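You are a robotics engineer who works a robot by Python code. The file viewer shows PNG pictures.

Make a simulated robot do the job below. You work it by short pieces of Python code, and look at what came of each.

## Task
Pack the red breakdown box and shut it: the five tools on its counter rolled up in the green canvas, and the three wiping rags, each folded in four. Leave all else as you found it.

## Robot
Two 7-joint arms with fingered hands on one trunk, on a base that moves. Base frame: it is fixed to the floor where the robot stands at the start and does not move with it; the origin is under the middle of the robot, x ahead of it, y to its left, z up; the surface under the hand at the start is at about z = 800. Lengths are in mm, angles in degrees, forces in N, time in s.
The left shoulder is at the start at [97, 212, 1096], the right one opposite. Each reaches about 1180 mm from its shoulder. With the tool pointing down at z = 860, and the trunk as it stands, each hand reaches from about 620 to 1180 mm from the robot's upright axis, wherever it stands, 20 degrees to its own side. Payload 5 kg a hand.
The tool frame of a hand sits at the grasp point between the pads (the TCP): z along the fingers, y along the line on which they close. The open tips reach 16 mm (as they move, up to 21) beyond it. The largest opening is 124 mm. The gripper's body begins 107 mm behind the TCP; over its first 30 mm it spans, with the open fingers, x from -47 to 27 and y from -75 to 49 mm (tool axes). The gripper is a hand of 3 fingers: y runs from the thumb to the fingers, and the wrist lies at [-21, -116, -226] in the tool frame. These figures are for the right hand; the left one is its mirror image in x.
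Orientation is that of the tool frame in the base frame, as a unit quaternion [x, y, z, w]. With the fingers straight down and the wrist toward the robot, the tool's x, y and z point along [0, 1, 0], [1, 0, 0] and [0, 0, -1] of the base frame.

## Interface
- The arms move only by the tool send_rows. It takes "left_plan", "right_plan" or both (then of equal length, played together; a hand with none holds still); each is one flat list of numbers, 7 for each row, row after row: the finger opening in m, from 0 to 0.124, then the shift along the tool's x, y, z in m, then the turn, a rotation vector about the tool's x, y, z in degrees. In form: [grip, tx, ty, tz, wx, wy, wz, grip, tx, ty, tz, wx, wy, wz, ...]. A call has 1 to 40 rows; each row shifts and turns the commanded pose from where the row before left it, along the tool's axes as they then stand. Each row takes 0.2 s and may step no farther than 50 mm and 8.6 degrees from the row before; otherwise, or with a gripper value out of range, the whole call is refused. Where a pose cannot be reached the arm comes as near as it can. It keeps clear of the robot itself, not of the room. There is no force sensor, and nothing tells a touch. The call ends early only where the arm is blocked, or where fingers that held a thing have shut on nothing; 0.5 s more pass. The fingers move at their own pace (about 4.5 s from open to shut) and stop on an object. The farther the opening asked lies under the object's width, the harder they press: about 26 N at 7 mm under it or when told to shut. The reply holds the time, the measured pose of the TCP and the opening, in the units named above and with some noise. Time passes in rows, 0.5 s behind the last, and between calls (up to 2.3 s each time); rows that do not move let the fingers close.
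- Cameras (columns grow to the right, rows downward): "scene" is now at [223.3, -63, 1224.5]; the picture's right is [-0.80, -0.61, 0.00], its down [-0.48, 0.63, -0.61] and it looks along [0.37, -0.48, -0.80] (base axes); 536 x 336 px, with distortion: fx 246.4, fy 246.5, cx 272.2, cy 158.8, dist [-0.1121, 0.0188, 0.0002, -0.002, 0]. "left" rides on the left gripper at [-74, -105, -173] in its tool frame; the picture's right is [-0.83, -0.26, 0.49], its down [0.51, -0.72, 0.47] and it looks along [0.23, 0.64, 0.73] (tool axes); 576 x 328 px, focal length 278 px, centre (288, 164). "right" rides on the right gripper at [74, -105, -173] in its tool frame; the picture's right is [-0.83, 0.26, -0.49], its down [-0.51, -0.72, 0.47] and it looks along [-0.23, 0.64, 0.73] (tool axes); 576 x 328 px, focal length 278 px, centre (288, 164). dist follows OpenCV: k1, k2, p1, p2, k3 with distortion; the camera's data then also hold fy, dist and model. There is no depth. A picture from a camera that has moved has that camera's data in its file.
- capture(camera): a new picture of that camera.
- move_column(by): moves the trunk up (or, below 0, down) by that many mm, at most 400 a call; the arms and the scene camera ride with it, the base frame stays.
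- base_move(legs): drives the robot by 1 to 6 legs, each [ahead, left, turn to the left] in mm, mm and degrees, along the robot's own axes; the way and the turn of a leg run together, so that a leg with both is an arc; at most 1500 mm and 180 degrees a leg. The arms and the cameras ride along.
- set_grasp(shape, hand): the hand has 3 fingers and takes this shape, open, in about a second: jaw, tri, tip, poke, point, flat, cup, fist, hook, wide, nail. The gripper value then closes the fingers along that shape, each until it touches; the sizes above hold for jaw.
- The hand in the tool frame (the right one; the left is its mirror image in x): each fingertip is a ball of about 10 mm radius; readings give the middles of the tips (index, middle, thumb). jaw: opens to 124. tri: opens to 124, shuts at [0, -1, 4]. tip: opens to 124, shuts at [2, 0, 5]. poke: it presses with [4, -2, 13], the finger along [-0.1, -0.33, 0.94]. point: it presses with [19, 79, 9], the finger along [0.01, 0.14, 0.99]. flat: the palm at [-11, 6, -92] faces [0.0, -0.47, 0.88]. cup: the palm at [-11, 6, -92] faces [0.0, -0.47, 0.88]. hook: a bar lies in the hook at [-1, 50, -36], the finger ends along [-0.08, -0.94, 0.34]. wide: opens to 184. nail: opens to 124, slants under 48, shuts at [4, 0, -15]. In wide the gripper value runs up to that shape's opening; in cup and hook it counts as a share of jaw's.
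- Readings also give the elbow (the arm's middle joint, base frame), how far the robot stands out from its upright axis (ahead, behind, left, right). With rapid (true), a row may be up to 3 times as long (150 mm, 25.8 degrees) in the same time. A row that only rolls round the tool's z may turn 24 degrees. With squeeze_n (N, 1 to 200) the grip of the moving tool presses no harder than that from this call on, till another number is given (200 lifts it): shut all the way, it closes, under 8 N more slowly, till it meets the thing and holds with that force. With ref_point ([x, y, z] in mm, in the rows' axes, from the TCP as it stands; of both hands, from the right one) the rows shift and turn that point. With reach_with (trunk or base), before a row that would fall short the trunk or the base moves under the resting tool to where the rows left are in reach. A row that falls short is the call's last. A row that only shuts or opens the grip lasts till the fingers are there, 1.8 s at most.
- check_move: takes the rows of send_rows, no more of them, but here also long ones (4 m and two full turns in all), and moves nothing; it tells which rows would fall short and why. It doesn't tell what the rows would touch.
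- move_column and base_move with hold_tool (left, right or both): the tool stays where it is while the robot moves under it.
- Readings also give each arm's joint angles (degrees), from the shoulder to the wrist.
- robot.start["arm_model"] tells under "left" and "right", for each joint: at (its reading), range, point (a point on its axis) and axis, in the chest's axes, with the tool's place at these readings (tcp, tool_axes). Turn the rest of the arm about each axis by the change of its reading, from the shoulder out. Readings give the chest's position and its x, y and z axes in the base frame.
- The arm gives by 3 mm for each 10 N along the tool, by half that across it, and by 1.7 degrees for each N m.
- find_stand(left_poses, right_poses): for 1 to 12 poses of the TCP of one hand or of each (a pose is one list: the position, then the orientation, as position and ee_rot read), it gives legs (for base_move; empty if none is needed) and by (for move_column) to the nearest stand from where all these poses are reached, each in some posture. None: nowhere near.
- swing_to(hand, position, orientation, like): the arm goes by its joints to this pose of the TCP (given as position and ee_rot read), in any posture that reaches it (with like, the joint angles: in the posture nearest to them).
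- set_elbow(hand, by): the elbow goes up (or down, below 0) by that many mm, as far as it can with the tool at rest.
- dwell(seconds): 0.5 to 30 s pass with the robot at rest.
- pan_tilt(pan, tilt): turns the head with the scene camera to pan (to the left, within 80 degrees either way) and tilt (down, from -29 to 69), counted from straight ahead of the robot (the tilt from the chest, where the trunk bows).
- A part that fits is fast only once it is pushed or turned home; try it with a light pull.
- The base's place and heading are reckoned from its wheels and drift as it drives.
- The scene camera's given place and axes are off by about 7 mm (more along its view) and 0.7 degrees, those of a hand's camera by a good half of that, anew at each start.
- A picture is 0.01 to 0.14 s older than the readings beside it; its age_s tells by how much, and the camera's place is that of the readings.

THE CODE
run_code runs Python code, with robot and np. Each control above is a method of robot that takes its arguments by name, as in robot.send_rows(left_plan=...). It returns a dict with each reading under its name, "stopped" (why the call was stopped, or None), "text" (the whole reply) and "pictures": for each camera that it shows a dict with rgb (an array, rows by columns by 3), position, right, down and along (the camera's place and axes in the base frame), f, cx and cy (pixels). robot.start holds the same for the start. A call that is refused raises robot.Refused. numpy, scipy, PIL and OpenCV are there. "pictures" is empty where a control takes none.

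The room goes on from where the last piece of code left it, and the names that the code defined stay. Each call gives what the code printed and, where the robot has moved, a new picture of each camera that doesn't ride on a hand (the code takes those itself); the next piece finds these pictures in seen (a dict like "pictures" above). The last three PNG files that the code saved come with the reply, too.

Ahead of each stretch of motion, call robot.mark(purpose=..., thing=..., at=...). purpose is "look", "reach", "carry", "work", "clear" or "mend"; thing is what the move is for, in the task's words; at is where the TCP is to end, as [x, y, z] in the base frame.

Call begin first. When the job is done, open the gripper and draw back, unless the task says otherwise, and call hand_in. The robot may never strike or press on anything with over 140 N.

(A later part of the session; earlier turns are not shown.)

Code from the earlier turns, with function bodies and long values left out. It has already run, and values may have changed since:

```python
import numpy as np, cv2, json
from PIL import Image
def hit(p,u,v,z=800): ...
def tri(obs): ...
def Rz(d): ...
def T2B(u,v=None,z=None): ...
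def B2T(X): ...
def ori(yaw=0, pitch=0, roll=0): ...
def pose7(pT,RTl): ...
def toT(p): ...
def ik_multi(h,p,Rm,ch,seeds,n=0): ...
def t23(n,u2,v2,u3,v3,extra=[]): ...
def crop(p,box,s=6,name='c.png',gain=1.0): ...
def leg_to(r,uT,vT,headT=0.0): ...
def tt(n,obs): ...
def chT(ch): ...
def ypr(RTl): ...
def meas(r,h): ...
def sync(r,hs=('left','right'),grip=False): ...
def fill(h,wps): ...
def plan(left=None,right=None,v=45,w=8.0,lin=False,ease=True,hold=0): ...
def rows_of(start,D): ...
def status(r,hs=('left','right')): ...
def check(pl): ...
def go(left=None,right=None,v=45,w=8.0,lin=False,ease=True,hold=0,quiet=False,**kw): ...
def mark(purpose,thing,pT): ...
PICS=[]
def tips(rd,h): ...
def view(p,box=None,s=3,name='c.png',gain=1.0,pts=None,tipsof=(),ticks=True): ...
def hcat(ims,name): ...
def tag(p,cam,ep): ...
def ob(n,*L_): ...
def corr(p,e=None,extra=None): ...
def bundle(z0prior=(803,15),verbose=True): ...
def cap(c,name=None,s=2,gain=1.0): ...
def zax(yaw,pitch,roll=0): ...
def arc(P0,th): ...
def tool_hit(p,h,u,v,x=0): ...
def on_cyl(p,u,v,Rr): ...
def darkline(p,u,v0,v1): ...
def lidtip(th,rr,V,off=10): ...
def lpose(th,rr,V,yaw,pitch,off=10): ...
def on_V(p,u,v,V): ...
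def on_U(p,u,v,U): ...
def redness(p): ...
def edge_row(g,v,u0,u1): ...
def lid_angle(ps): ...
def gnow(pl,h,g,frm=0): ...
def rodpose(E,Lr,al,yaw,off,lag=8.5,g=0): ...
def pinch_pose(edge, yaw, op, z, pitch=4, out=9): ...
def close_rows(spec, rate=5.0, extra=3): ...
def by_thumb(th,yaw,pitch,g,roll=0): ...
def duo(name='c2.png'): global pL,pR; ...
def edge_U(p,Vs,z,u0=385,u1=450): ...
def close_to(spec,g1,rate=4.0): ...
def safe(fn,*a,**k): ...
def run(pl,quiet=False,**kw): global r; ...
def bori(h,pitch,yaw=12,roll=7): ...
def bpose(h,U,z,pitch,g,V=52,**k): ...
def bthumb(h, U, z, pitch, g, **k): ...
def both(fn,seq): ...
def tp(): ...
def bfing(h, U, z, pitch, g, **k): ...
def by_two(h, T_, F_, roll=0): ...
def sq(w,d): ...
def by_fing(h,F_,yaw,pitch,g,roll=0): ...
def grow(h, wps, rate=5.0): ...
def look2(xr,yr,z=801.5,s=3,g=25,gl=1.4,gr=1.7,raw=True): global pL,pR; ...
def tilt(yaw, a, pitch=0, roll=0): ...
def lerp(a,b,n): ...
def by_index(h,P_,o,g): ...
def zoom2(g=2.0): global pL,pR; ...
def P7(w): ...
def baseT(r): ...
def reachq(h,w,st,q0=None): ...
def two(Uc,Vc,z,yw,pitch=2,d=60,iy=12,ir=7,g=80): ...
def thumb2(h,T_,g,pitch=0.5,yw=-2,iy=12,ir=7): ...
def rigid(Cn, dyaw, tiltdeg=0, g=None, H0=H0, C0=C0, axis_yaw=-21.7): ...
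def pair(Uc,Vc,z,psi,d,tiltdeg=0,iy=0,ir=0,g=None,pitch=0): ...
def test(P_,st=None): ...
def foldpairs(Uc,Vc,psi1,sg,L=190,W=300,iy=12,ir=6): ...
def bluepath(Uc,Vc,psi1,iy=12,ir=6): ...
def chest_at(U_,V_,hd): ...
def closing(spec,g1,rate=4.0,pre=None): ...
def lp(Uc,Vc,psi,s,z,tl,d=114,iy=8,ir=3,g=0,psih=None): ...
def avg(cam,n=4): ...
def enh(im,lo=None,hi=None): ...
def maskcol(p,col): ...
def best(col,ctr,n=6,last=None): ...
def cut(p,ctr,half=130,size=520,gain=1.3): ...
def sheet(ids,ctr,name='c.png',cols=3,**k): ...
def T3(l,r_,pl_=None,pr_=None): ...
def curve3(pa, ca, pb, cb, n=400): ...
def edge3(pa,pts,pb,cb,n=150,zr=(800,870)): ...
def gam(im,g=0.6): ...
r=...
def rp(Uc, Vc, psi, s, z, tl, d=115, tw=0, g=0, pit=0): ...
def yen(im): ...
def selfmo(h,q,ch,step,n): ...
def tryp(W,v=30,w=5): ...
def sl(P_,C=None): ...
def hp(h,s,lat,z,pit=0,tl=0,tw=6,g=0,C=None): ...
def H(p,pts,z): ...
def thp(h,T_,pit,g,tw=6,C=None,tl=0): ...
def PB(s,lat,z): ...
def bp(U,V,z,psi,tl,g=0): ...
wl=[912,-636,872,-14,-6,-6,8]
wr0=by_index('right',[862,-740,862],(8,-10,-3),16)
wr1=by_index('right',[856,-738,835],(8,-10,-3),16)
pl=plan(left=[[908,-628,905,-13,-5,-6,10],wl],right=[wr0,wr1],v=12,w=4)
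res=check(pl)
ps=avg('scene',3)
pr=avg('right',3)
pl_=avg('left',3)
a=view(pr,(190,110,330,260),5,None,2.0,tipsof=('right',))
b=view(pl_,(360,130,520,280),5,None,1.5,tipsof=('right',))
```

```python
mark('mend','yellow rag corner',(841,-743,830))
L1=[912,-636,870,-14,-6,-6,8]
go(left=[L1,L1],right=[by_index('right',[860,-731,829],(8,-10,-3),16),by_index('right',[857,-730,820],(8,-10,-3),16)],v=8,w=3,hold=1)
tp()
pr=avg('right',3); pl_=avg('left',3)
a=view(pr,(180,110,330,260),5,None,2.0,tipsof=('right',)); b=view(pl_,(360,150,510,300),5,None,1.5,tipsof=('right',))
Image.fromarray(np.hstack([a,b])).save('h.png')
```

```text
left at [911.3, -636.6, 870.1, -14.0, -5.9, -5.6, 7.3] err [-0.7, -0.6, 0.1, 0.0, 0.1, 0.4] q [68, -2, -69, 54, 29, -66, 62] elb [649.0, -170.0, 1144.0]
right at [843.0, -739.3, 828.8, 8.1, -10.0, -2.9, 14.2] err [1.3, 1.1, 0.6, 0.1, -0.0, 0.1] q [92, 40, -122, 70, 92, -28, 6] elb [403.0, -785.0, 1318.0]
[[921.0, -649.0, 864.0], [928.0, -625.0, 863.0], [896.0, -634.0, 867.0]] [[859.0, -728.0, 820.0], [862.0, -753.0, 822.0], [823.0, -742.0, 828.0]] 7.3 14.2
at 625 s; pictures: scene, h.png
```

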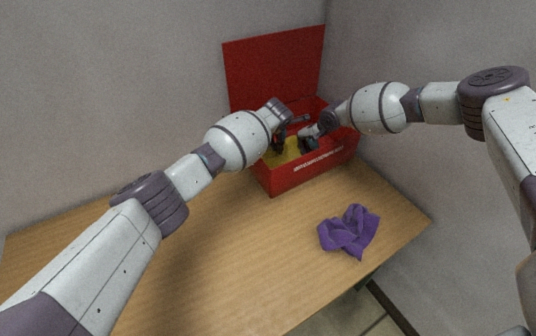

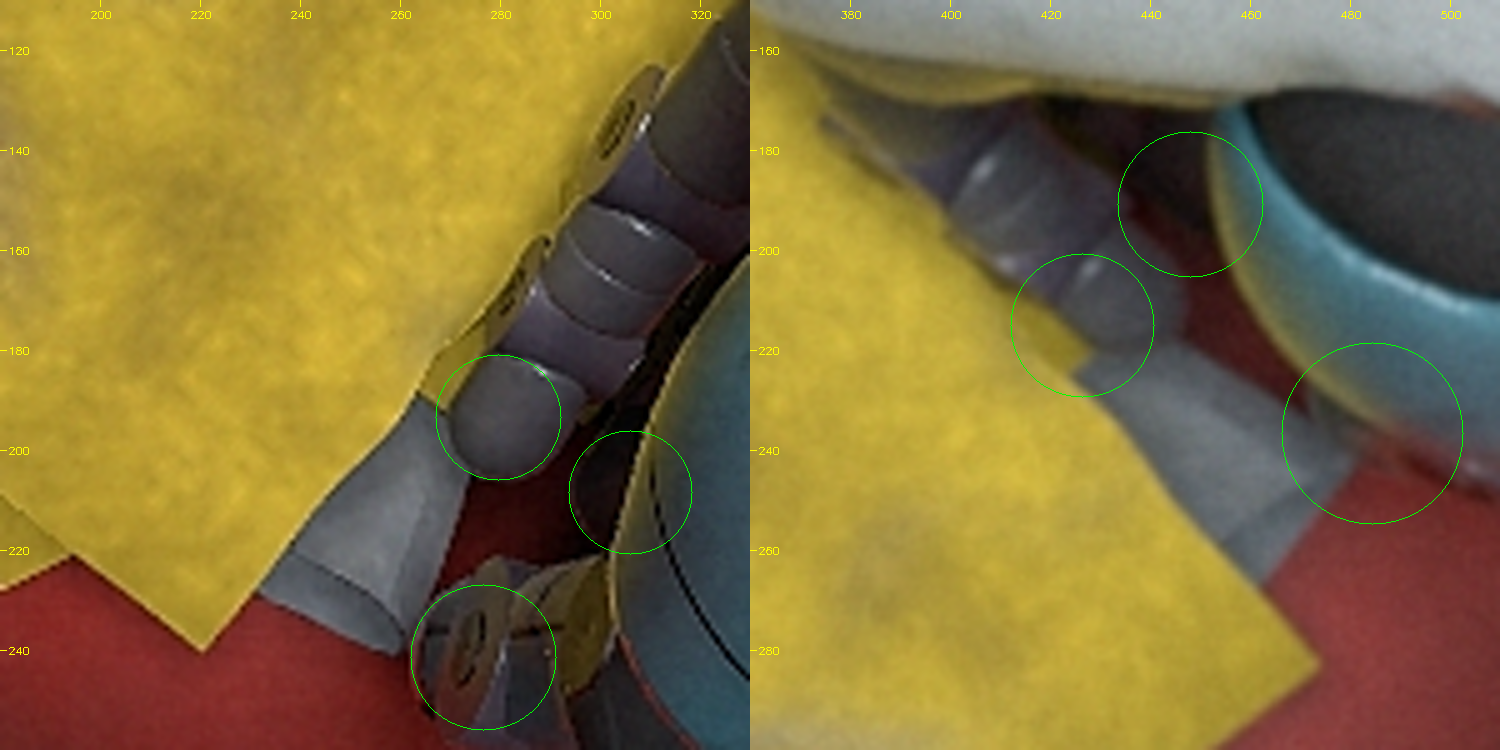

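```python
L1=[912,-636,867,-14,-6,-6,8]
go(left=[L1],right=[by_index('right',[860,-731,815],(8,-10,-3),16)],v=5,w=3,hold=1)
tp()
pr=avg('right',3); pl_=avg('left',3)
a=view(pr,(180,110,330,260),5,None,2.0,tipsof=('right',)); b=view(pl_,(360,150,510,300),5,None,1.5,tipsof=('right',))
Image.fromarray(np.hstack([a,b])).save('h.png')
```

```text
left at [910.9, -636.5, 867.2, -14.0, -5.9, -5.6, 7.3] err [-1.1, -0.5, 0.2, 0.0, 0.1, 0.4] q [68, -2, -69, 54, 29, -66, 62] elb [648.0, -170.0, 1143.0]
right at [845.0, -741.0, 824.2, 8.1, -10.0, -2.9, 15.5] err [0.3, 0.4, 1.0, 0.1, -0.0, 0.1] q [92, 40, -121, 69, 93, -28, 5] elb [405.0, -782.0, 1314.0]
[[921.0, -649.0, 861.0], [927.0, -625.0, 860.0], [895.0, -634.0, 865.0]] [[859.0, -730.0, 817.0], [864.0, -755.0, 817.0], [825.0, -744.0, 823.0]] 7.3 15.5
at 626 s; pictures: scene, h.png
```

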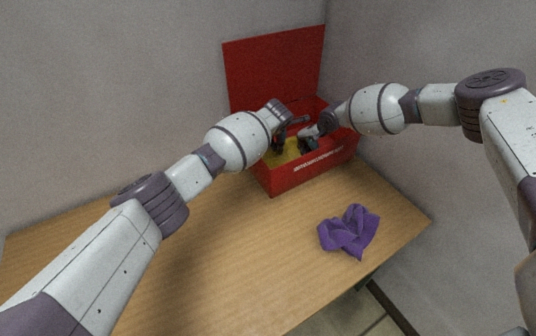

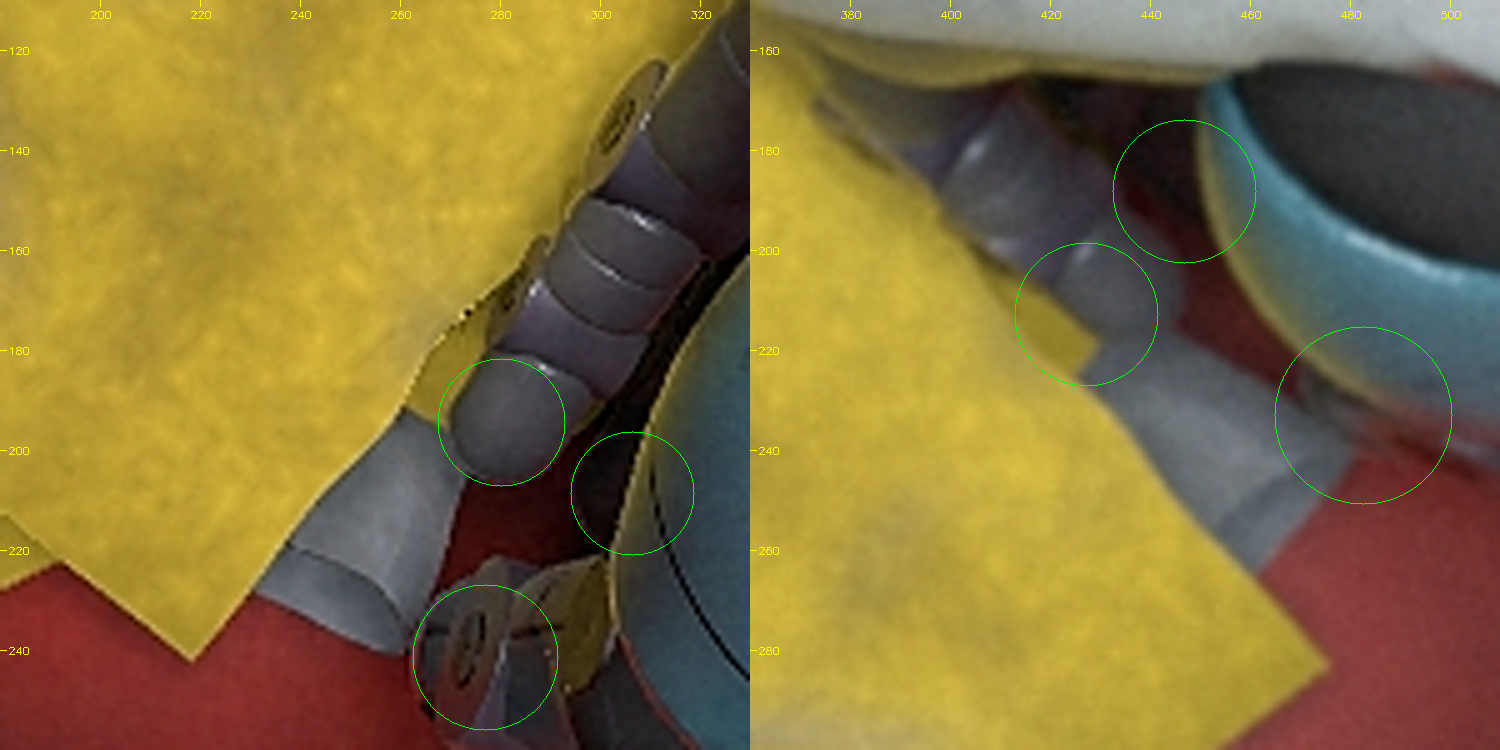

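```python
L1=[912,-636,861,-14,-6,-6,8]
mark('mend','yellow rag corner',(828,-740,822))
go(left=[L1,L1],right=[by_index('right',[859,-731,813.8],(8,-10,-3),16),by_index('right',[843,-730,813.8],(8,-10,-3),16)],v=[4,6],w=3,lin=True,hold=1)
tp()
pr=avg('right',3); pl_=avg('left',3)
a=view(pr,(180,110,330,260),5,None,2.0,tipsof=('right',)); b=view(pl_,(360,150,510,300),5,None,1.5,tipsof=('right',))
Image.fromarray(np.hstack([a,b])).save('h.png')
```

```text
left at [911.6, -636.3, 861.1, -14.0, -5.9, -5.6, 7.3] err [-0.4, -0.3, 0.1, 0.0, 0.1, 0.4] q [69, -1, -73, 53, 32, -64, 64] elb [654.0, -169.0, 1151.0]
right at [828.2, -739.9, 822.3, 8.1, -10.0, -2.9, 14.5] err [0.5, 0.5, 0.3, 0.1, -0.0, 0.1] q [93, 42, -122, 72, 90, -28, 8] elb [394.0, -792.0, 1319.0]
[[921.0, -649.0, 855.0], [928.0, -625.0, 854.0], [896.0, -634.0, 858.0]] [[844.0, -729.0, 813.0], [847.0, -754.0, 815.0], [808.0, -743.0, 821.0]] 7.3 14.5
at 628 s; pictures: scene, h.png
```

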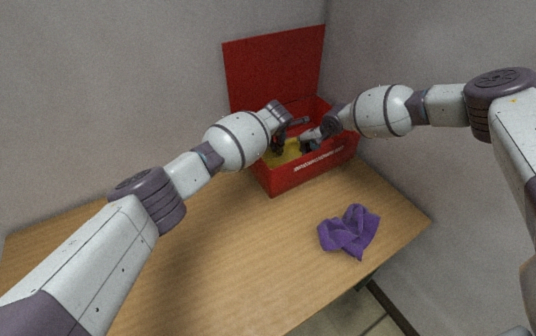

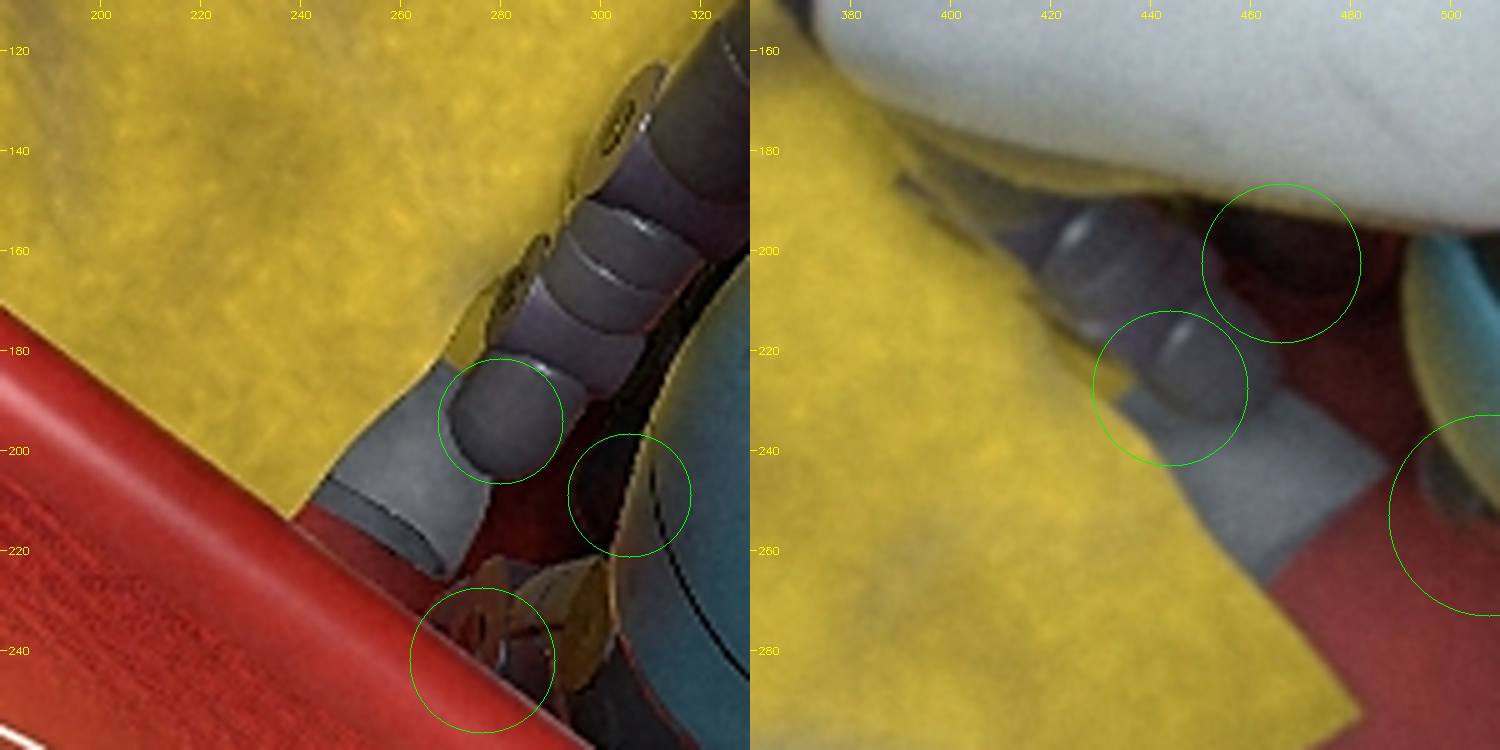

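```python
L1=[912,-636,857,-14,-6,-6,8]
mark('mend','yellow rag corner',(852,-739,822))
o=(8,-14,-3)
go(left=[L1]*4,right=[by_index('right',[847,-731,824],(8,-11,-3),16),by_index('right',[860,-730,829],(8,-13,-3),16),by_index('right',[865,-728,822],o,16),by_index('right',[863,-728,812],o,16)],v=[9,9,7,5],w=3,hold=1)
tp()
pr=avg('right',3); pl_=avg('left',3)
a=view(pr,(180,110,330,260),5,None,2.0,tipsof=('right',)); b=view(pl_,(360,150,510,300),5,None,1.5,tipsof=('right',))
Image.fromarray(np.hstack([a,b])).save('h.png')
```

```text
left at [910.9, -635.9, 858.4, -14.0, -5.7, -5.6, 8.2] err [-1.1, 0.1, 1.4, -0.0, 0.3, 0.4] q [69, -2, -73, 52, 32, -64, 64] elb [652.0, -171.0, 1150.0]
right at [848.7, -737.1, 823.5, 8.3, -13.7, -2.8, 16.5] err [0.5, 1.1, 2.1, 0.3, 0.3, 0.2] q [91, 37, -121, 66, 96, -33, 2] elb [421.0, -771.0, 1310.0]
[[922.0, -648.0, 853.0], [927.0, -625.0, 850.0], [894.0, -633.0, 856.0]] [[863.0, -728.0, 815.0], [867.0, -749.0, 816.0], [829.0, -740.0, 824.0]] 8.2 16.5
at 632 s; pictures: scene, h.png
```

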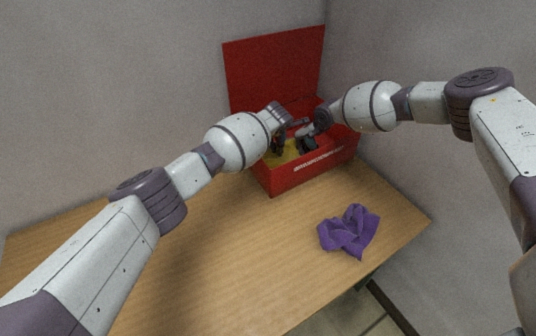

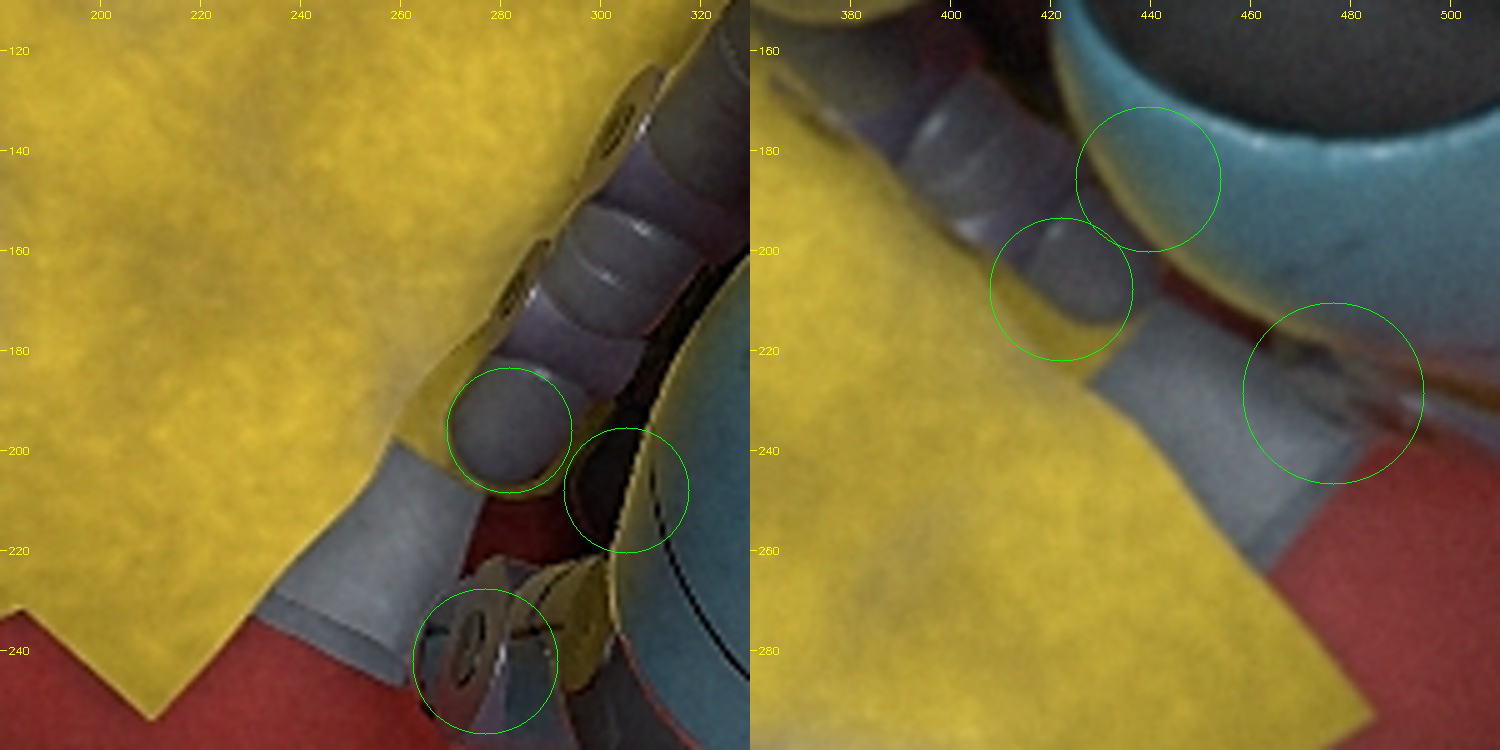

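```python
mark('mend','yellow rag corner',(830,-737,822))
o=(8,-15,-3)
go(right=[by_index('right',[843,-727,811],o,16)],v=5,w=3,lin=True,hold=1)
tp()
pr=avg('right',3); pl_=avg('left',3)
a=view(pr,(180,110,330,260),5,None,2.0,tipsof=('right',)); b=view(pl_,(360,150,510,300),5,None,1.5,tipsof=('right',))
Image.fromarray(np.hstack([a,b])).save('h.png')
```

```text
right at [831.2, -735.8, 824.5, 8.2, -14.3, -2.9, 14.9] err [2.7, 1.4, 3.8, 0.2, 0.7, 0.1] q [92, 39, -122, 69, 94, -33, 5] elb [410.0, -781.0, 1317.0]
[[921.0, -649.0, 854.0], [927.0, -625.0, 850.0], [894.0, -632.0, 856.0]] [[846.0, -727.0, 815.0], [850.0, -749.0, 816.0], [811.0, -739.0, 825.0]] 8.2 14.9
at 634 s; pictures: scene, h.png
```

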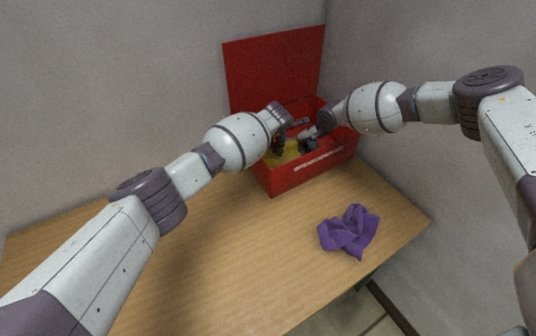

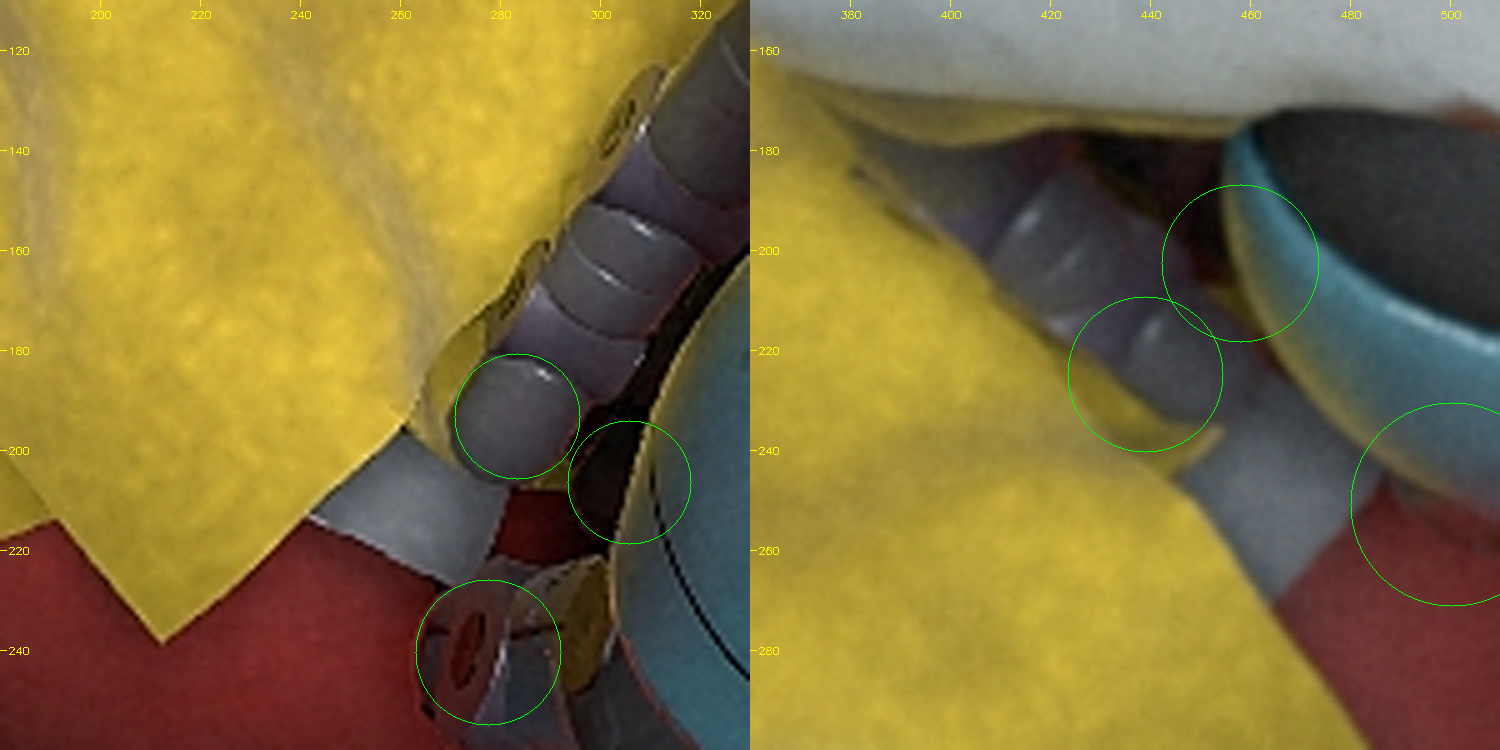

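```python
Image.fromarray(view(pr,(0,0,576,328),2.2,None,1.5)).save('r.png')
Image.fromarray(view(pl_,(0,0,576,328),2.2,None,1.2)).save('l.png')
print(hit(pr,212,238,806), hit(pr,272,227,807), hit(pr,296,208,806))
```

```text
[ 789.81280902 -702.73907991  806.        ] [ 821.86506485 -735.90908404  807.        ] [ 847.31854735 -745.49799618  806.        ]
at 634 s; pictures: r.png, l.png
```

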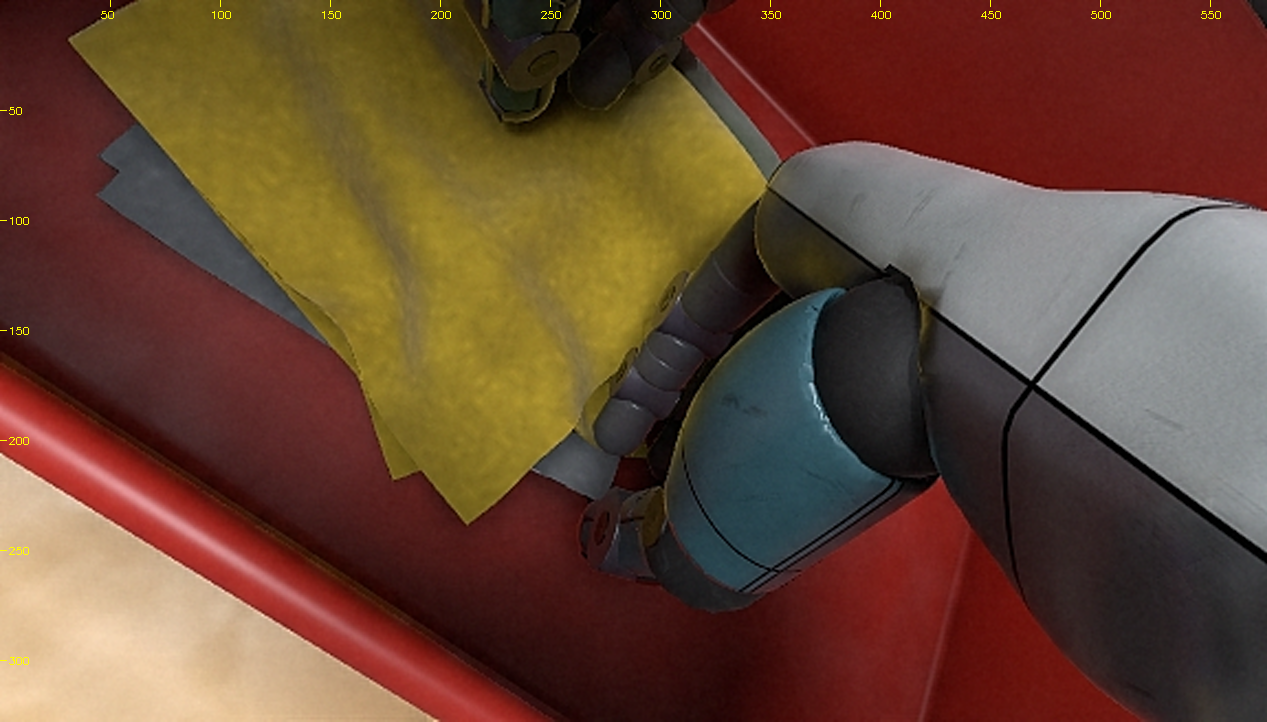

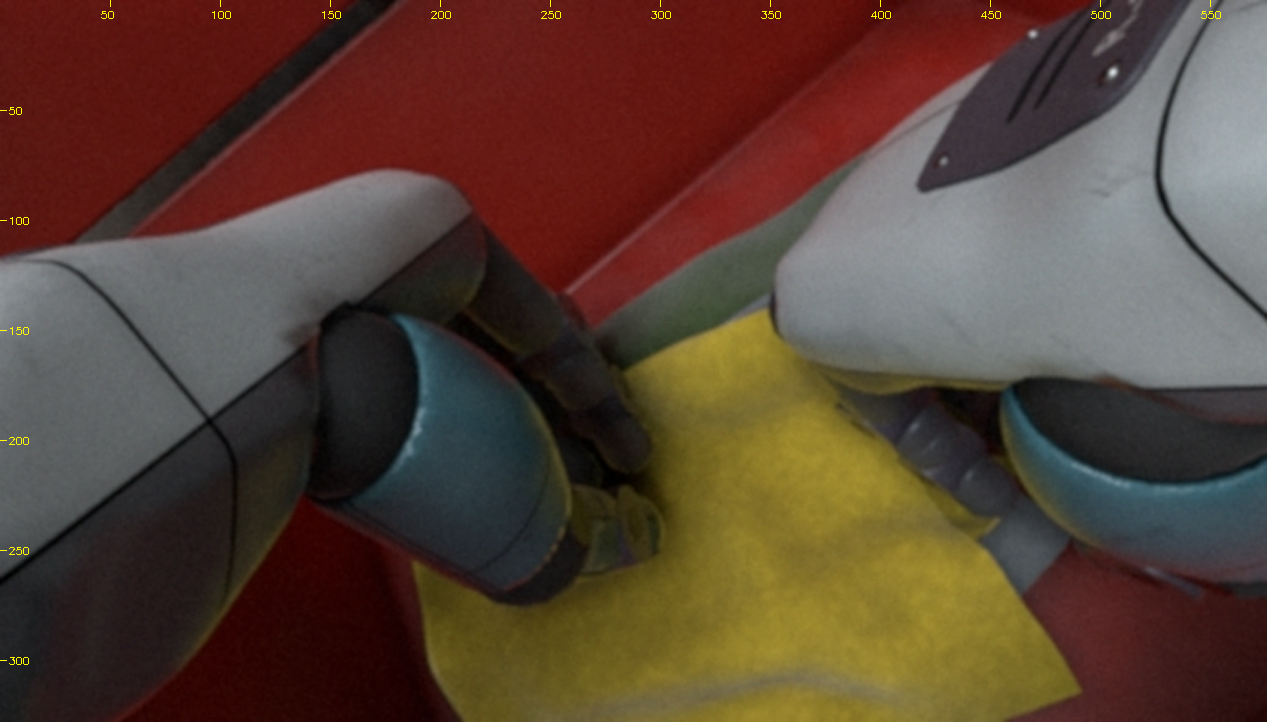

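```python
print(len(PICS))
for i in range(len(PICS)-75,len(PICS)):
    p=PICS[i]
    if p['cam']!='scene':
        q=corr(p); print(i,p['cam'][0],np.round(q['position']).astype(int).tolist(),end=' | ')
```

```text
471
396 r [627, -252, 977] | 399 l [899, 99, 977] | 400 r [627, -252, 977] | 405 l [697, -159, 1026] | 406 r [729, -192, 1021] | 407 l [698, -161, 996] | 408 r [732, -194, 990] | 410 l [732, -326, 1300] | 411 r [744, -372, 1295] | 413 l [732, -326, 1300] | 414 l [732, -326, 1300] | 415 l [732, -326, 1300] | 416 r [744, -372, 1295] | 417 r [744, -372, 1295] | 422 l [873, -619, 1088] | 423 r [877, -664, 1084] | 425 l [836, -615, 1127] | 426 r [840, -662, 1123] | 428 l [786, -639, 1098] | 429 r [786, -684, 1080] | 430 l [813, -673, 1058] | 431 r [758, -681, 1024] | 435 r [758, -681, 1024] | 436 r [758, -681, 1024] | 437 r [758, -681, 1024] | 438 l [814, -673, 1058] | 439 l [814, -673, 1058] | 440 l [814, -673, 1058] | 441 r [760, -673, 1010] | 442 r [760, -673, 1010] | 443 r [760, -673, 1010] | 444 l [813, -673, 1056] | 445 l [813, -673, 1056] | 446 l [813, -673, 1056] | 447 r [762, -674, 1005] | 448 r [762, -674, 1005] | 449 r [762, -674, 1005] | 450 l [813, -673, 1053] | 451 l [813, -673, 1053] | 452 l [813, -673, 1053] | 453 r [746, -673, 1003] | 454 r [746, -673, 1003] | 455 r [746, -673, 1003] | 456 l [814, -672, 1047] | 457 l [814, -672, 1047] | 458 l [814, -672, 1047] | 459 r [778, -669, 1009] | 460 r [778, -669, 1009] | 461 r [778, -669, 1009] | 462 l [813, -672, 1044] | 463 l [813, -672, 1044] | 464 l [813, -672, 1044] | 465 r [762, -668, 1009] | 466 r [762, -668, 1009] | 467 r [762, -668, 1009] | 468 l [813, -673, 1044] | 469 l [813, -673, 1044] | 470 l [813, -673, 1044] |
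at 634 s; pictures: none, as the robot has not moved
```

```python
sheet([425,426,428,429,430,431],(880,-690,850),half=120,size=560,gain=1.5)
Image.fromarray(np.hstack([view(corr(PICS[413]),None,1.5,None,1.2),view(corr(PICS[416]),None,1.5,None,1.4)])).save('h.png')
print([(i,PICS[i]['cam']) for i in range(405,428)])
```

```text
[(405, 'left'), (406, 'right'), (407, 'left'), (408, 'right'), (409, 'scene'), (410, 'left'), (411, 'right'), (412, 'scene'), (413, 'left'), (414, 'left'), (415, 'left'), (416, 'right'), (417, 'right'), (418, 'scene'), (419, 'scene'), (420, 'scene'), (421, 'scene'), (422, 'left'), (423, 'right'), (424, 'scene'), (425, 'left'), (426, 'right'), (427, 'scene')]
at 634 s; pictures: c.png, h.png
```

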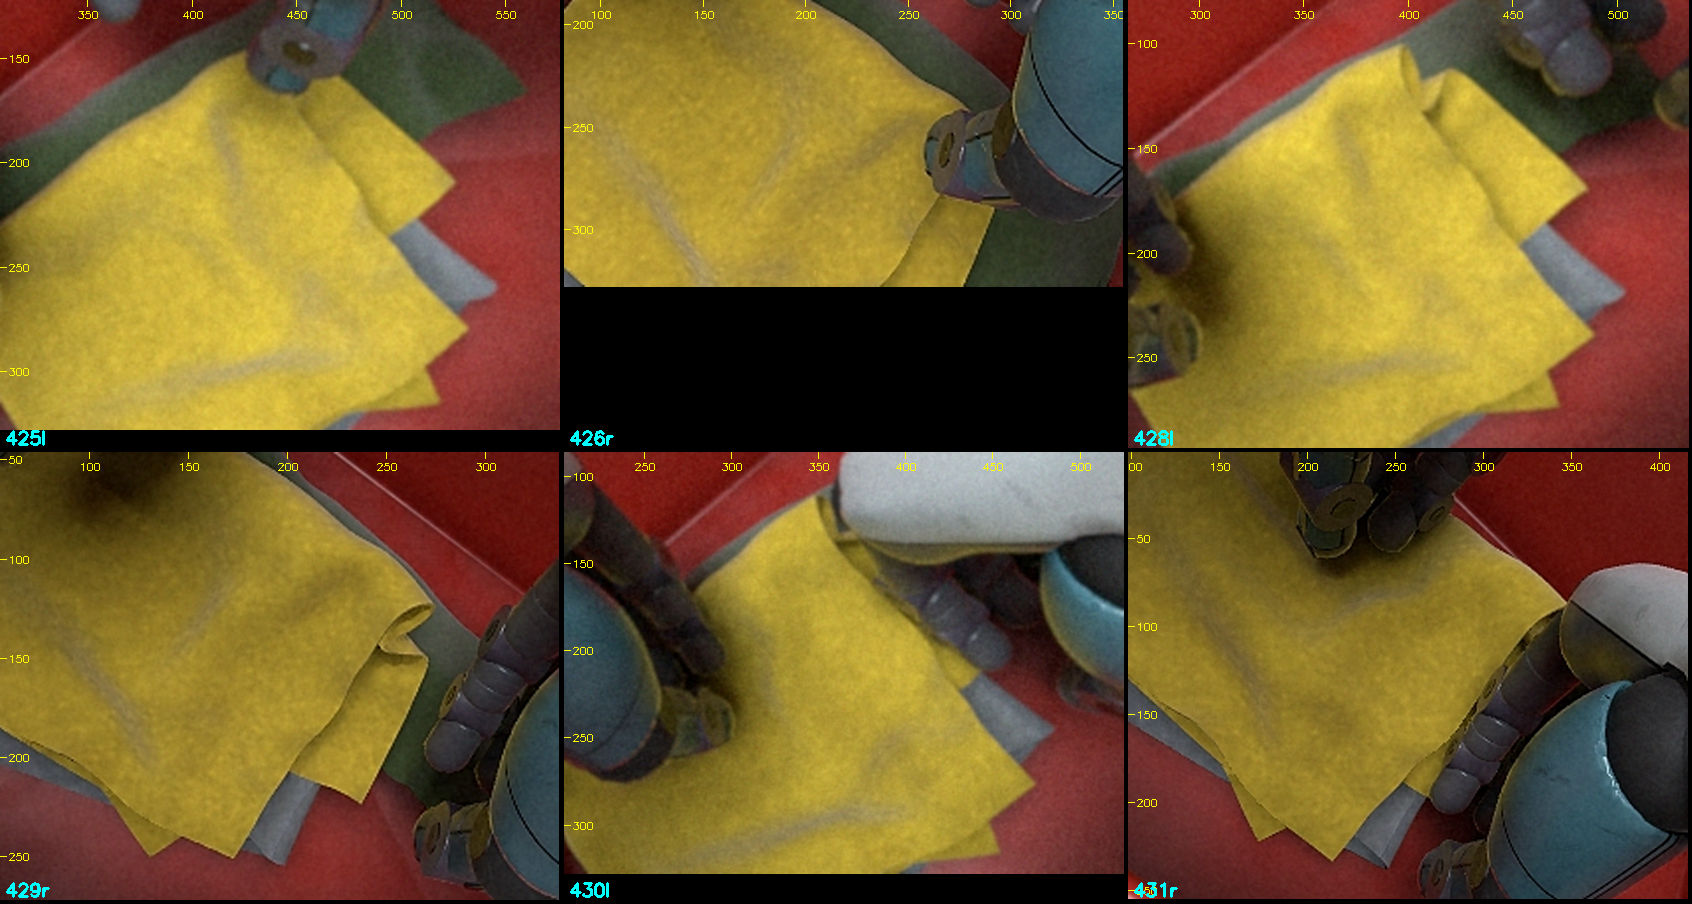

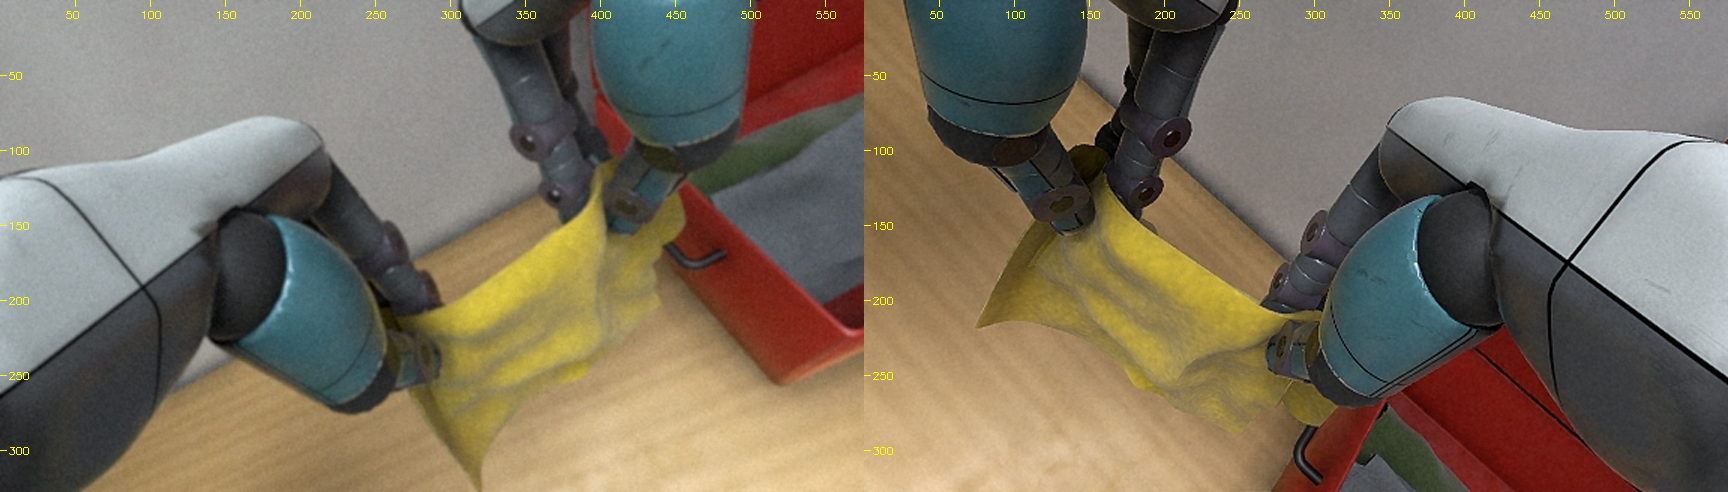

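```python
mark('mend','yellow rag fold',(928,-652,902))
pl=plan(left=[[913,-638,875,-14,-6,-6,16],[928,-652,902,-12,-4,-5,44]],v=14,w=3,hold=2)
check(pl); run(pl)
tp()
pr=avg('right',3); pl_=avg('left',3)
Image.fromarray(view(pr,(150,0,400,180),5,None,1.8,tipsof=('left',))).save('r.png')
Image.fromarray(view(pl_,(150,100,450,328),4.5,None,1.4,tipsof=('left',))).save('l.png')
```

```text
check(7 rows): every row is in reach
left fingertips at the last pose, as now bent (base frame): [[633.0, -960.0, 897.0], [647.0, -939.0, 895.0], [613.0, -937.0, 900.0]]
left at [928.2, -651.9, 902.1, -12.2, -4.1, -4.8, 42.9] err [0.2, 0.1, 0.1, -0.2, -0.1, 0.2] q [75, -3, -79, 50, 37, -65, 68] elb [667.0, -189.0, 1194.0]
[[957.0, -668.0, 896.0], [962.0, -643.0, 894.0], [896.0, -646.0, 900.0]] [[844.0, -726.0, 813.0], [849.0, -749.0, 815.0], [810.0, -739.0, 824.0]] 42.9 14.9
at 636 s; pictures: scene, r.png, l.png
```

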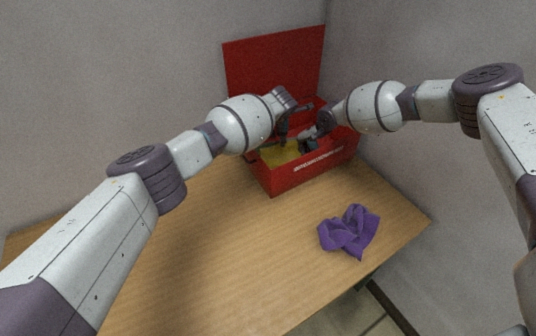

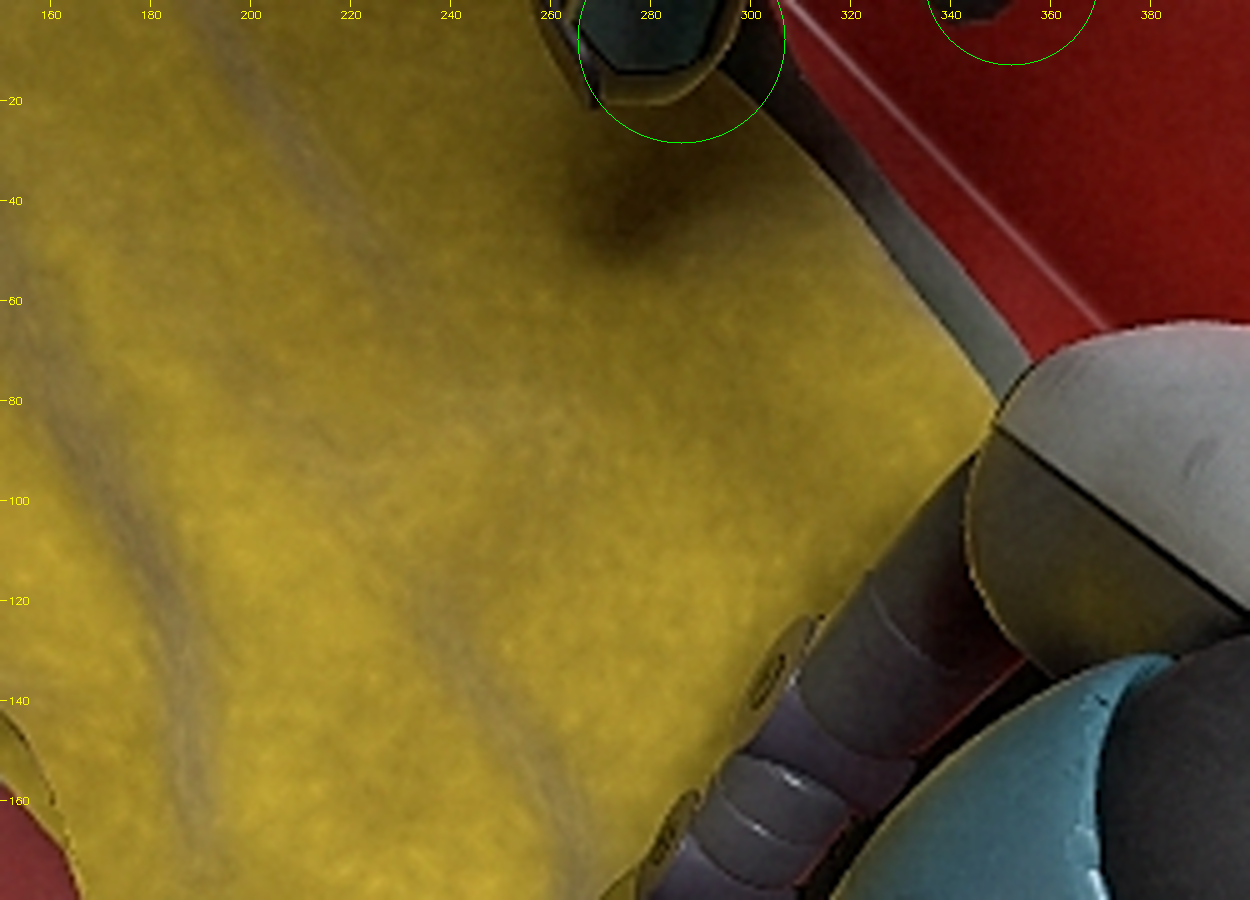

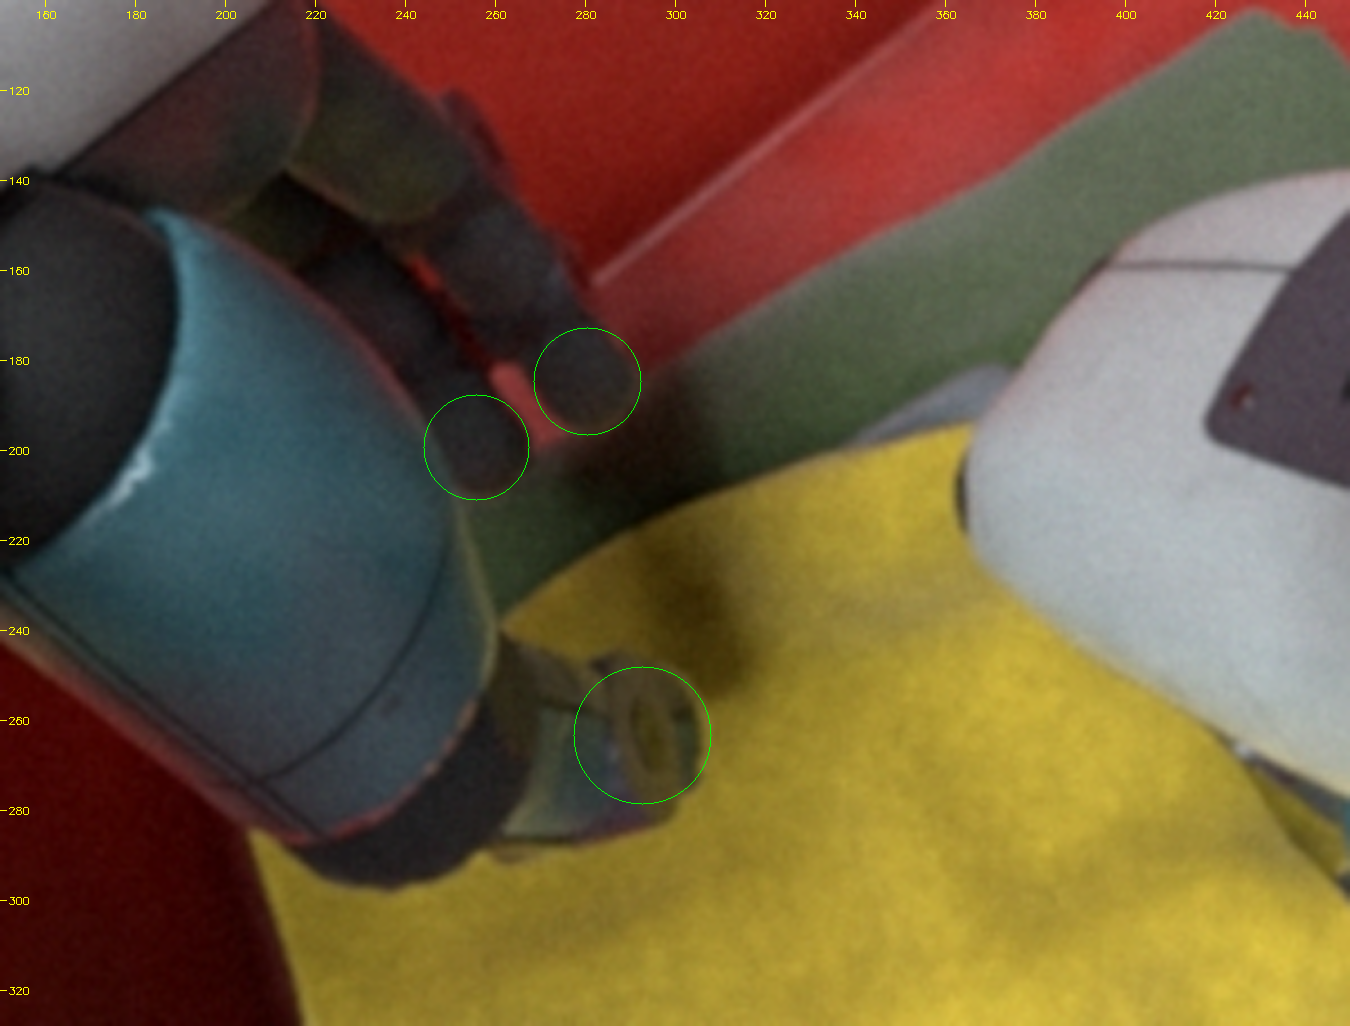

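```python
print(pl_['position'],pr['position'])
print(tri([(pl_,308,245),(pr,279,46)]))
for z in (850,860,870,880,890):
    print(z,[hit(pl_,u,v,z+4)[:2].round(0).tolist() for u,v in [(262,236),(285,220),(310,208),(340,199),(365,194)]], [hit(pr,u,v,z)[:2].round(0).tolist() for u,v in [(295,15),(320,42),(335,62),(348,80)]], 'blue',hit(pl_,370,182,z+4)[:2].round(0),hit(pr,340,52,z)[:2].round(0))
ps=avg('scene',4); Image.fromarray(view(ps,(250,115,330,175),12,None,1.6,tipsof=('left','right'))).save('s.png')
```

```text
[ 825.69774966 -692.98242071 1084.45603307] [ 762.19782089 -667.62078653 1009.80270945]
(array([ 918.81606906, -652.44850129,  853.0595669 ]), [0.7, 0.7])
850 [[953.0, -621.0], [951.0, -648.0], [945.0, -673.0], [934.0, -700.0], [923.0, -720.0]] [[959.0, -644.0], [957.0, -673.0], [953.0, -693.0], [949.0, -711.0]] blue [ 929. -730.] [ 966. -691.]
860 [[947.0, -624.0], [946.0, -650.0], [940.0, -674.0], [929.0, -700.0], [919.0, -718.0]] [[947.0, -645.0], [945.0, -673.0], [941.0, -691.0], [937.0, -708.0]] blue [ 925. -728.] [ 954. -690.]
870 [[942.0, -627.0], [940.0, -652.0], [935.0, -675.0], [925.0, -699.0], [915.0, -717.0]] [[934.0, -647.0], [933.0, -672.0], [929.0, -690.0], [926.0, -705.0]] blue [ 920. -727.] [ 941. -688.]
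880 [[936.0, -630.0], [935.0, -654.0], [930.0, -676.0], [920.0, -699.0], [911.0, -716.0]] [[922.0, -648.0], [921.0, -672.0], [917.0, -688.0], [914.0, -703.0]] blue [ 916. -725.] [ 928. -687.]
890 [[931.0, -633.0], [930.0, -655.0], [924.0, -677.0], [915.0, -699.0], [906.0, -715.0]] [[910.0, -650.0], [909.0, -672.0], [905.0, -687.0], [902.0, -700.0]] blue [ 911. -723.] [ 915. -685.]
at 636 s; pictures: s.png
```

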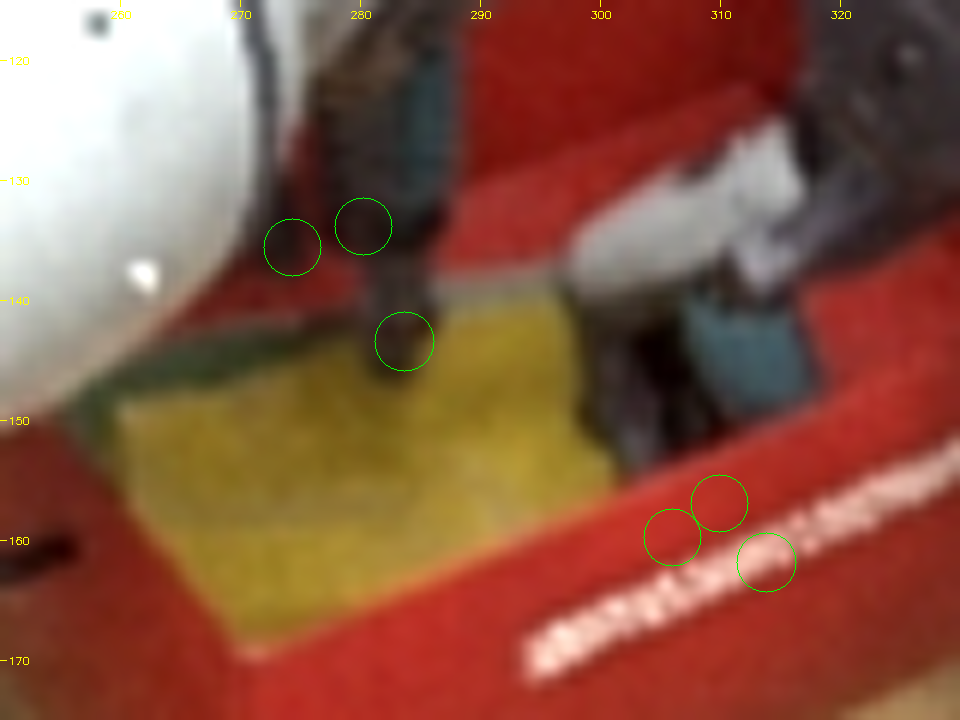

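```python
mark('mend','yellow rag fold',(925,-656,863))
pl=plan(left=[[929,-655,880,-12,-2,-3,43],[929,-656,863,-12,-1,-2,43]],v=12,w=3,hold=1)
check(pl); run(pl); tp()
pl_=avg('left',2); pr=avg('right',2)
a=view(pl_,(200,130,400,328),3.6,None,1.5,tipsof=('left',)); b=view(pr,(180,0,380,198),3.6,None,1.9,tipsof=('left',))
Image.fromarray(np.hstack([a,b])).save('h.png')
```

```text
check(6 rows): every row is in reach
left fingertips at the last pose, as now bent (base frame): [[649.0, -974.0, 858.0], [662.0, -953.0, 857.0], [599.0, -931.0, 860.0]]
left at [928.5, -657.0, 867.0, -12.2, -0.8, -1.8, 43.6] err [-0.5, -1.0, 4.0, -0.2, 0.2, 0.2] q [74, -6, -84, 46, 33, -62, 71] elb [653.0, -209.0, 1187.0]
[[956.0, -672.0, 861.0], [961.0, -648.0, 863.0], [896.0, -651.0, 863.0]] [[844.0, -727.0, 815.0], [847.0, -750.0, 815.0], [809.0, -740.0, 825.0]] 43.6 14.2
at 640 s; pictures: scene, h.png
```

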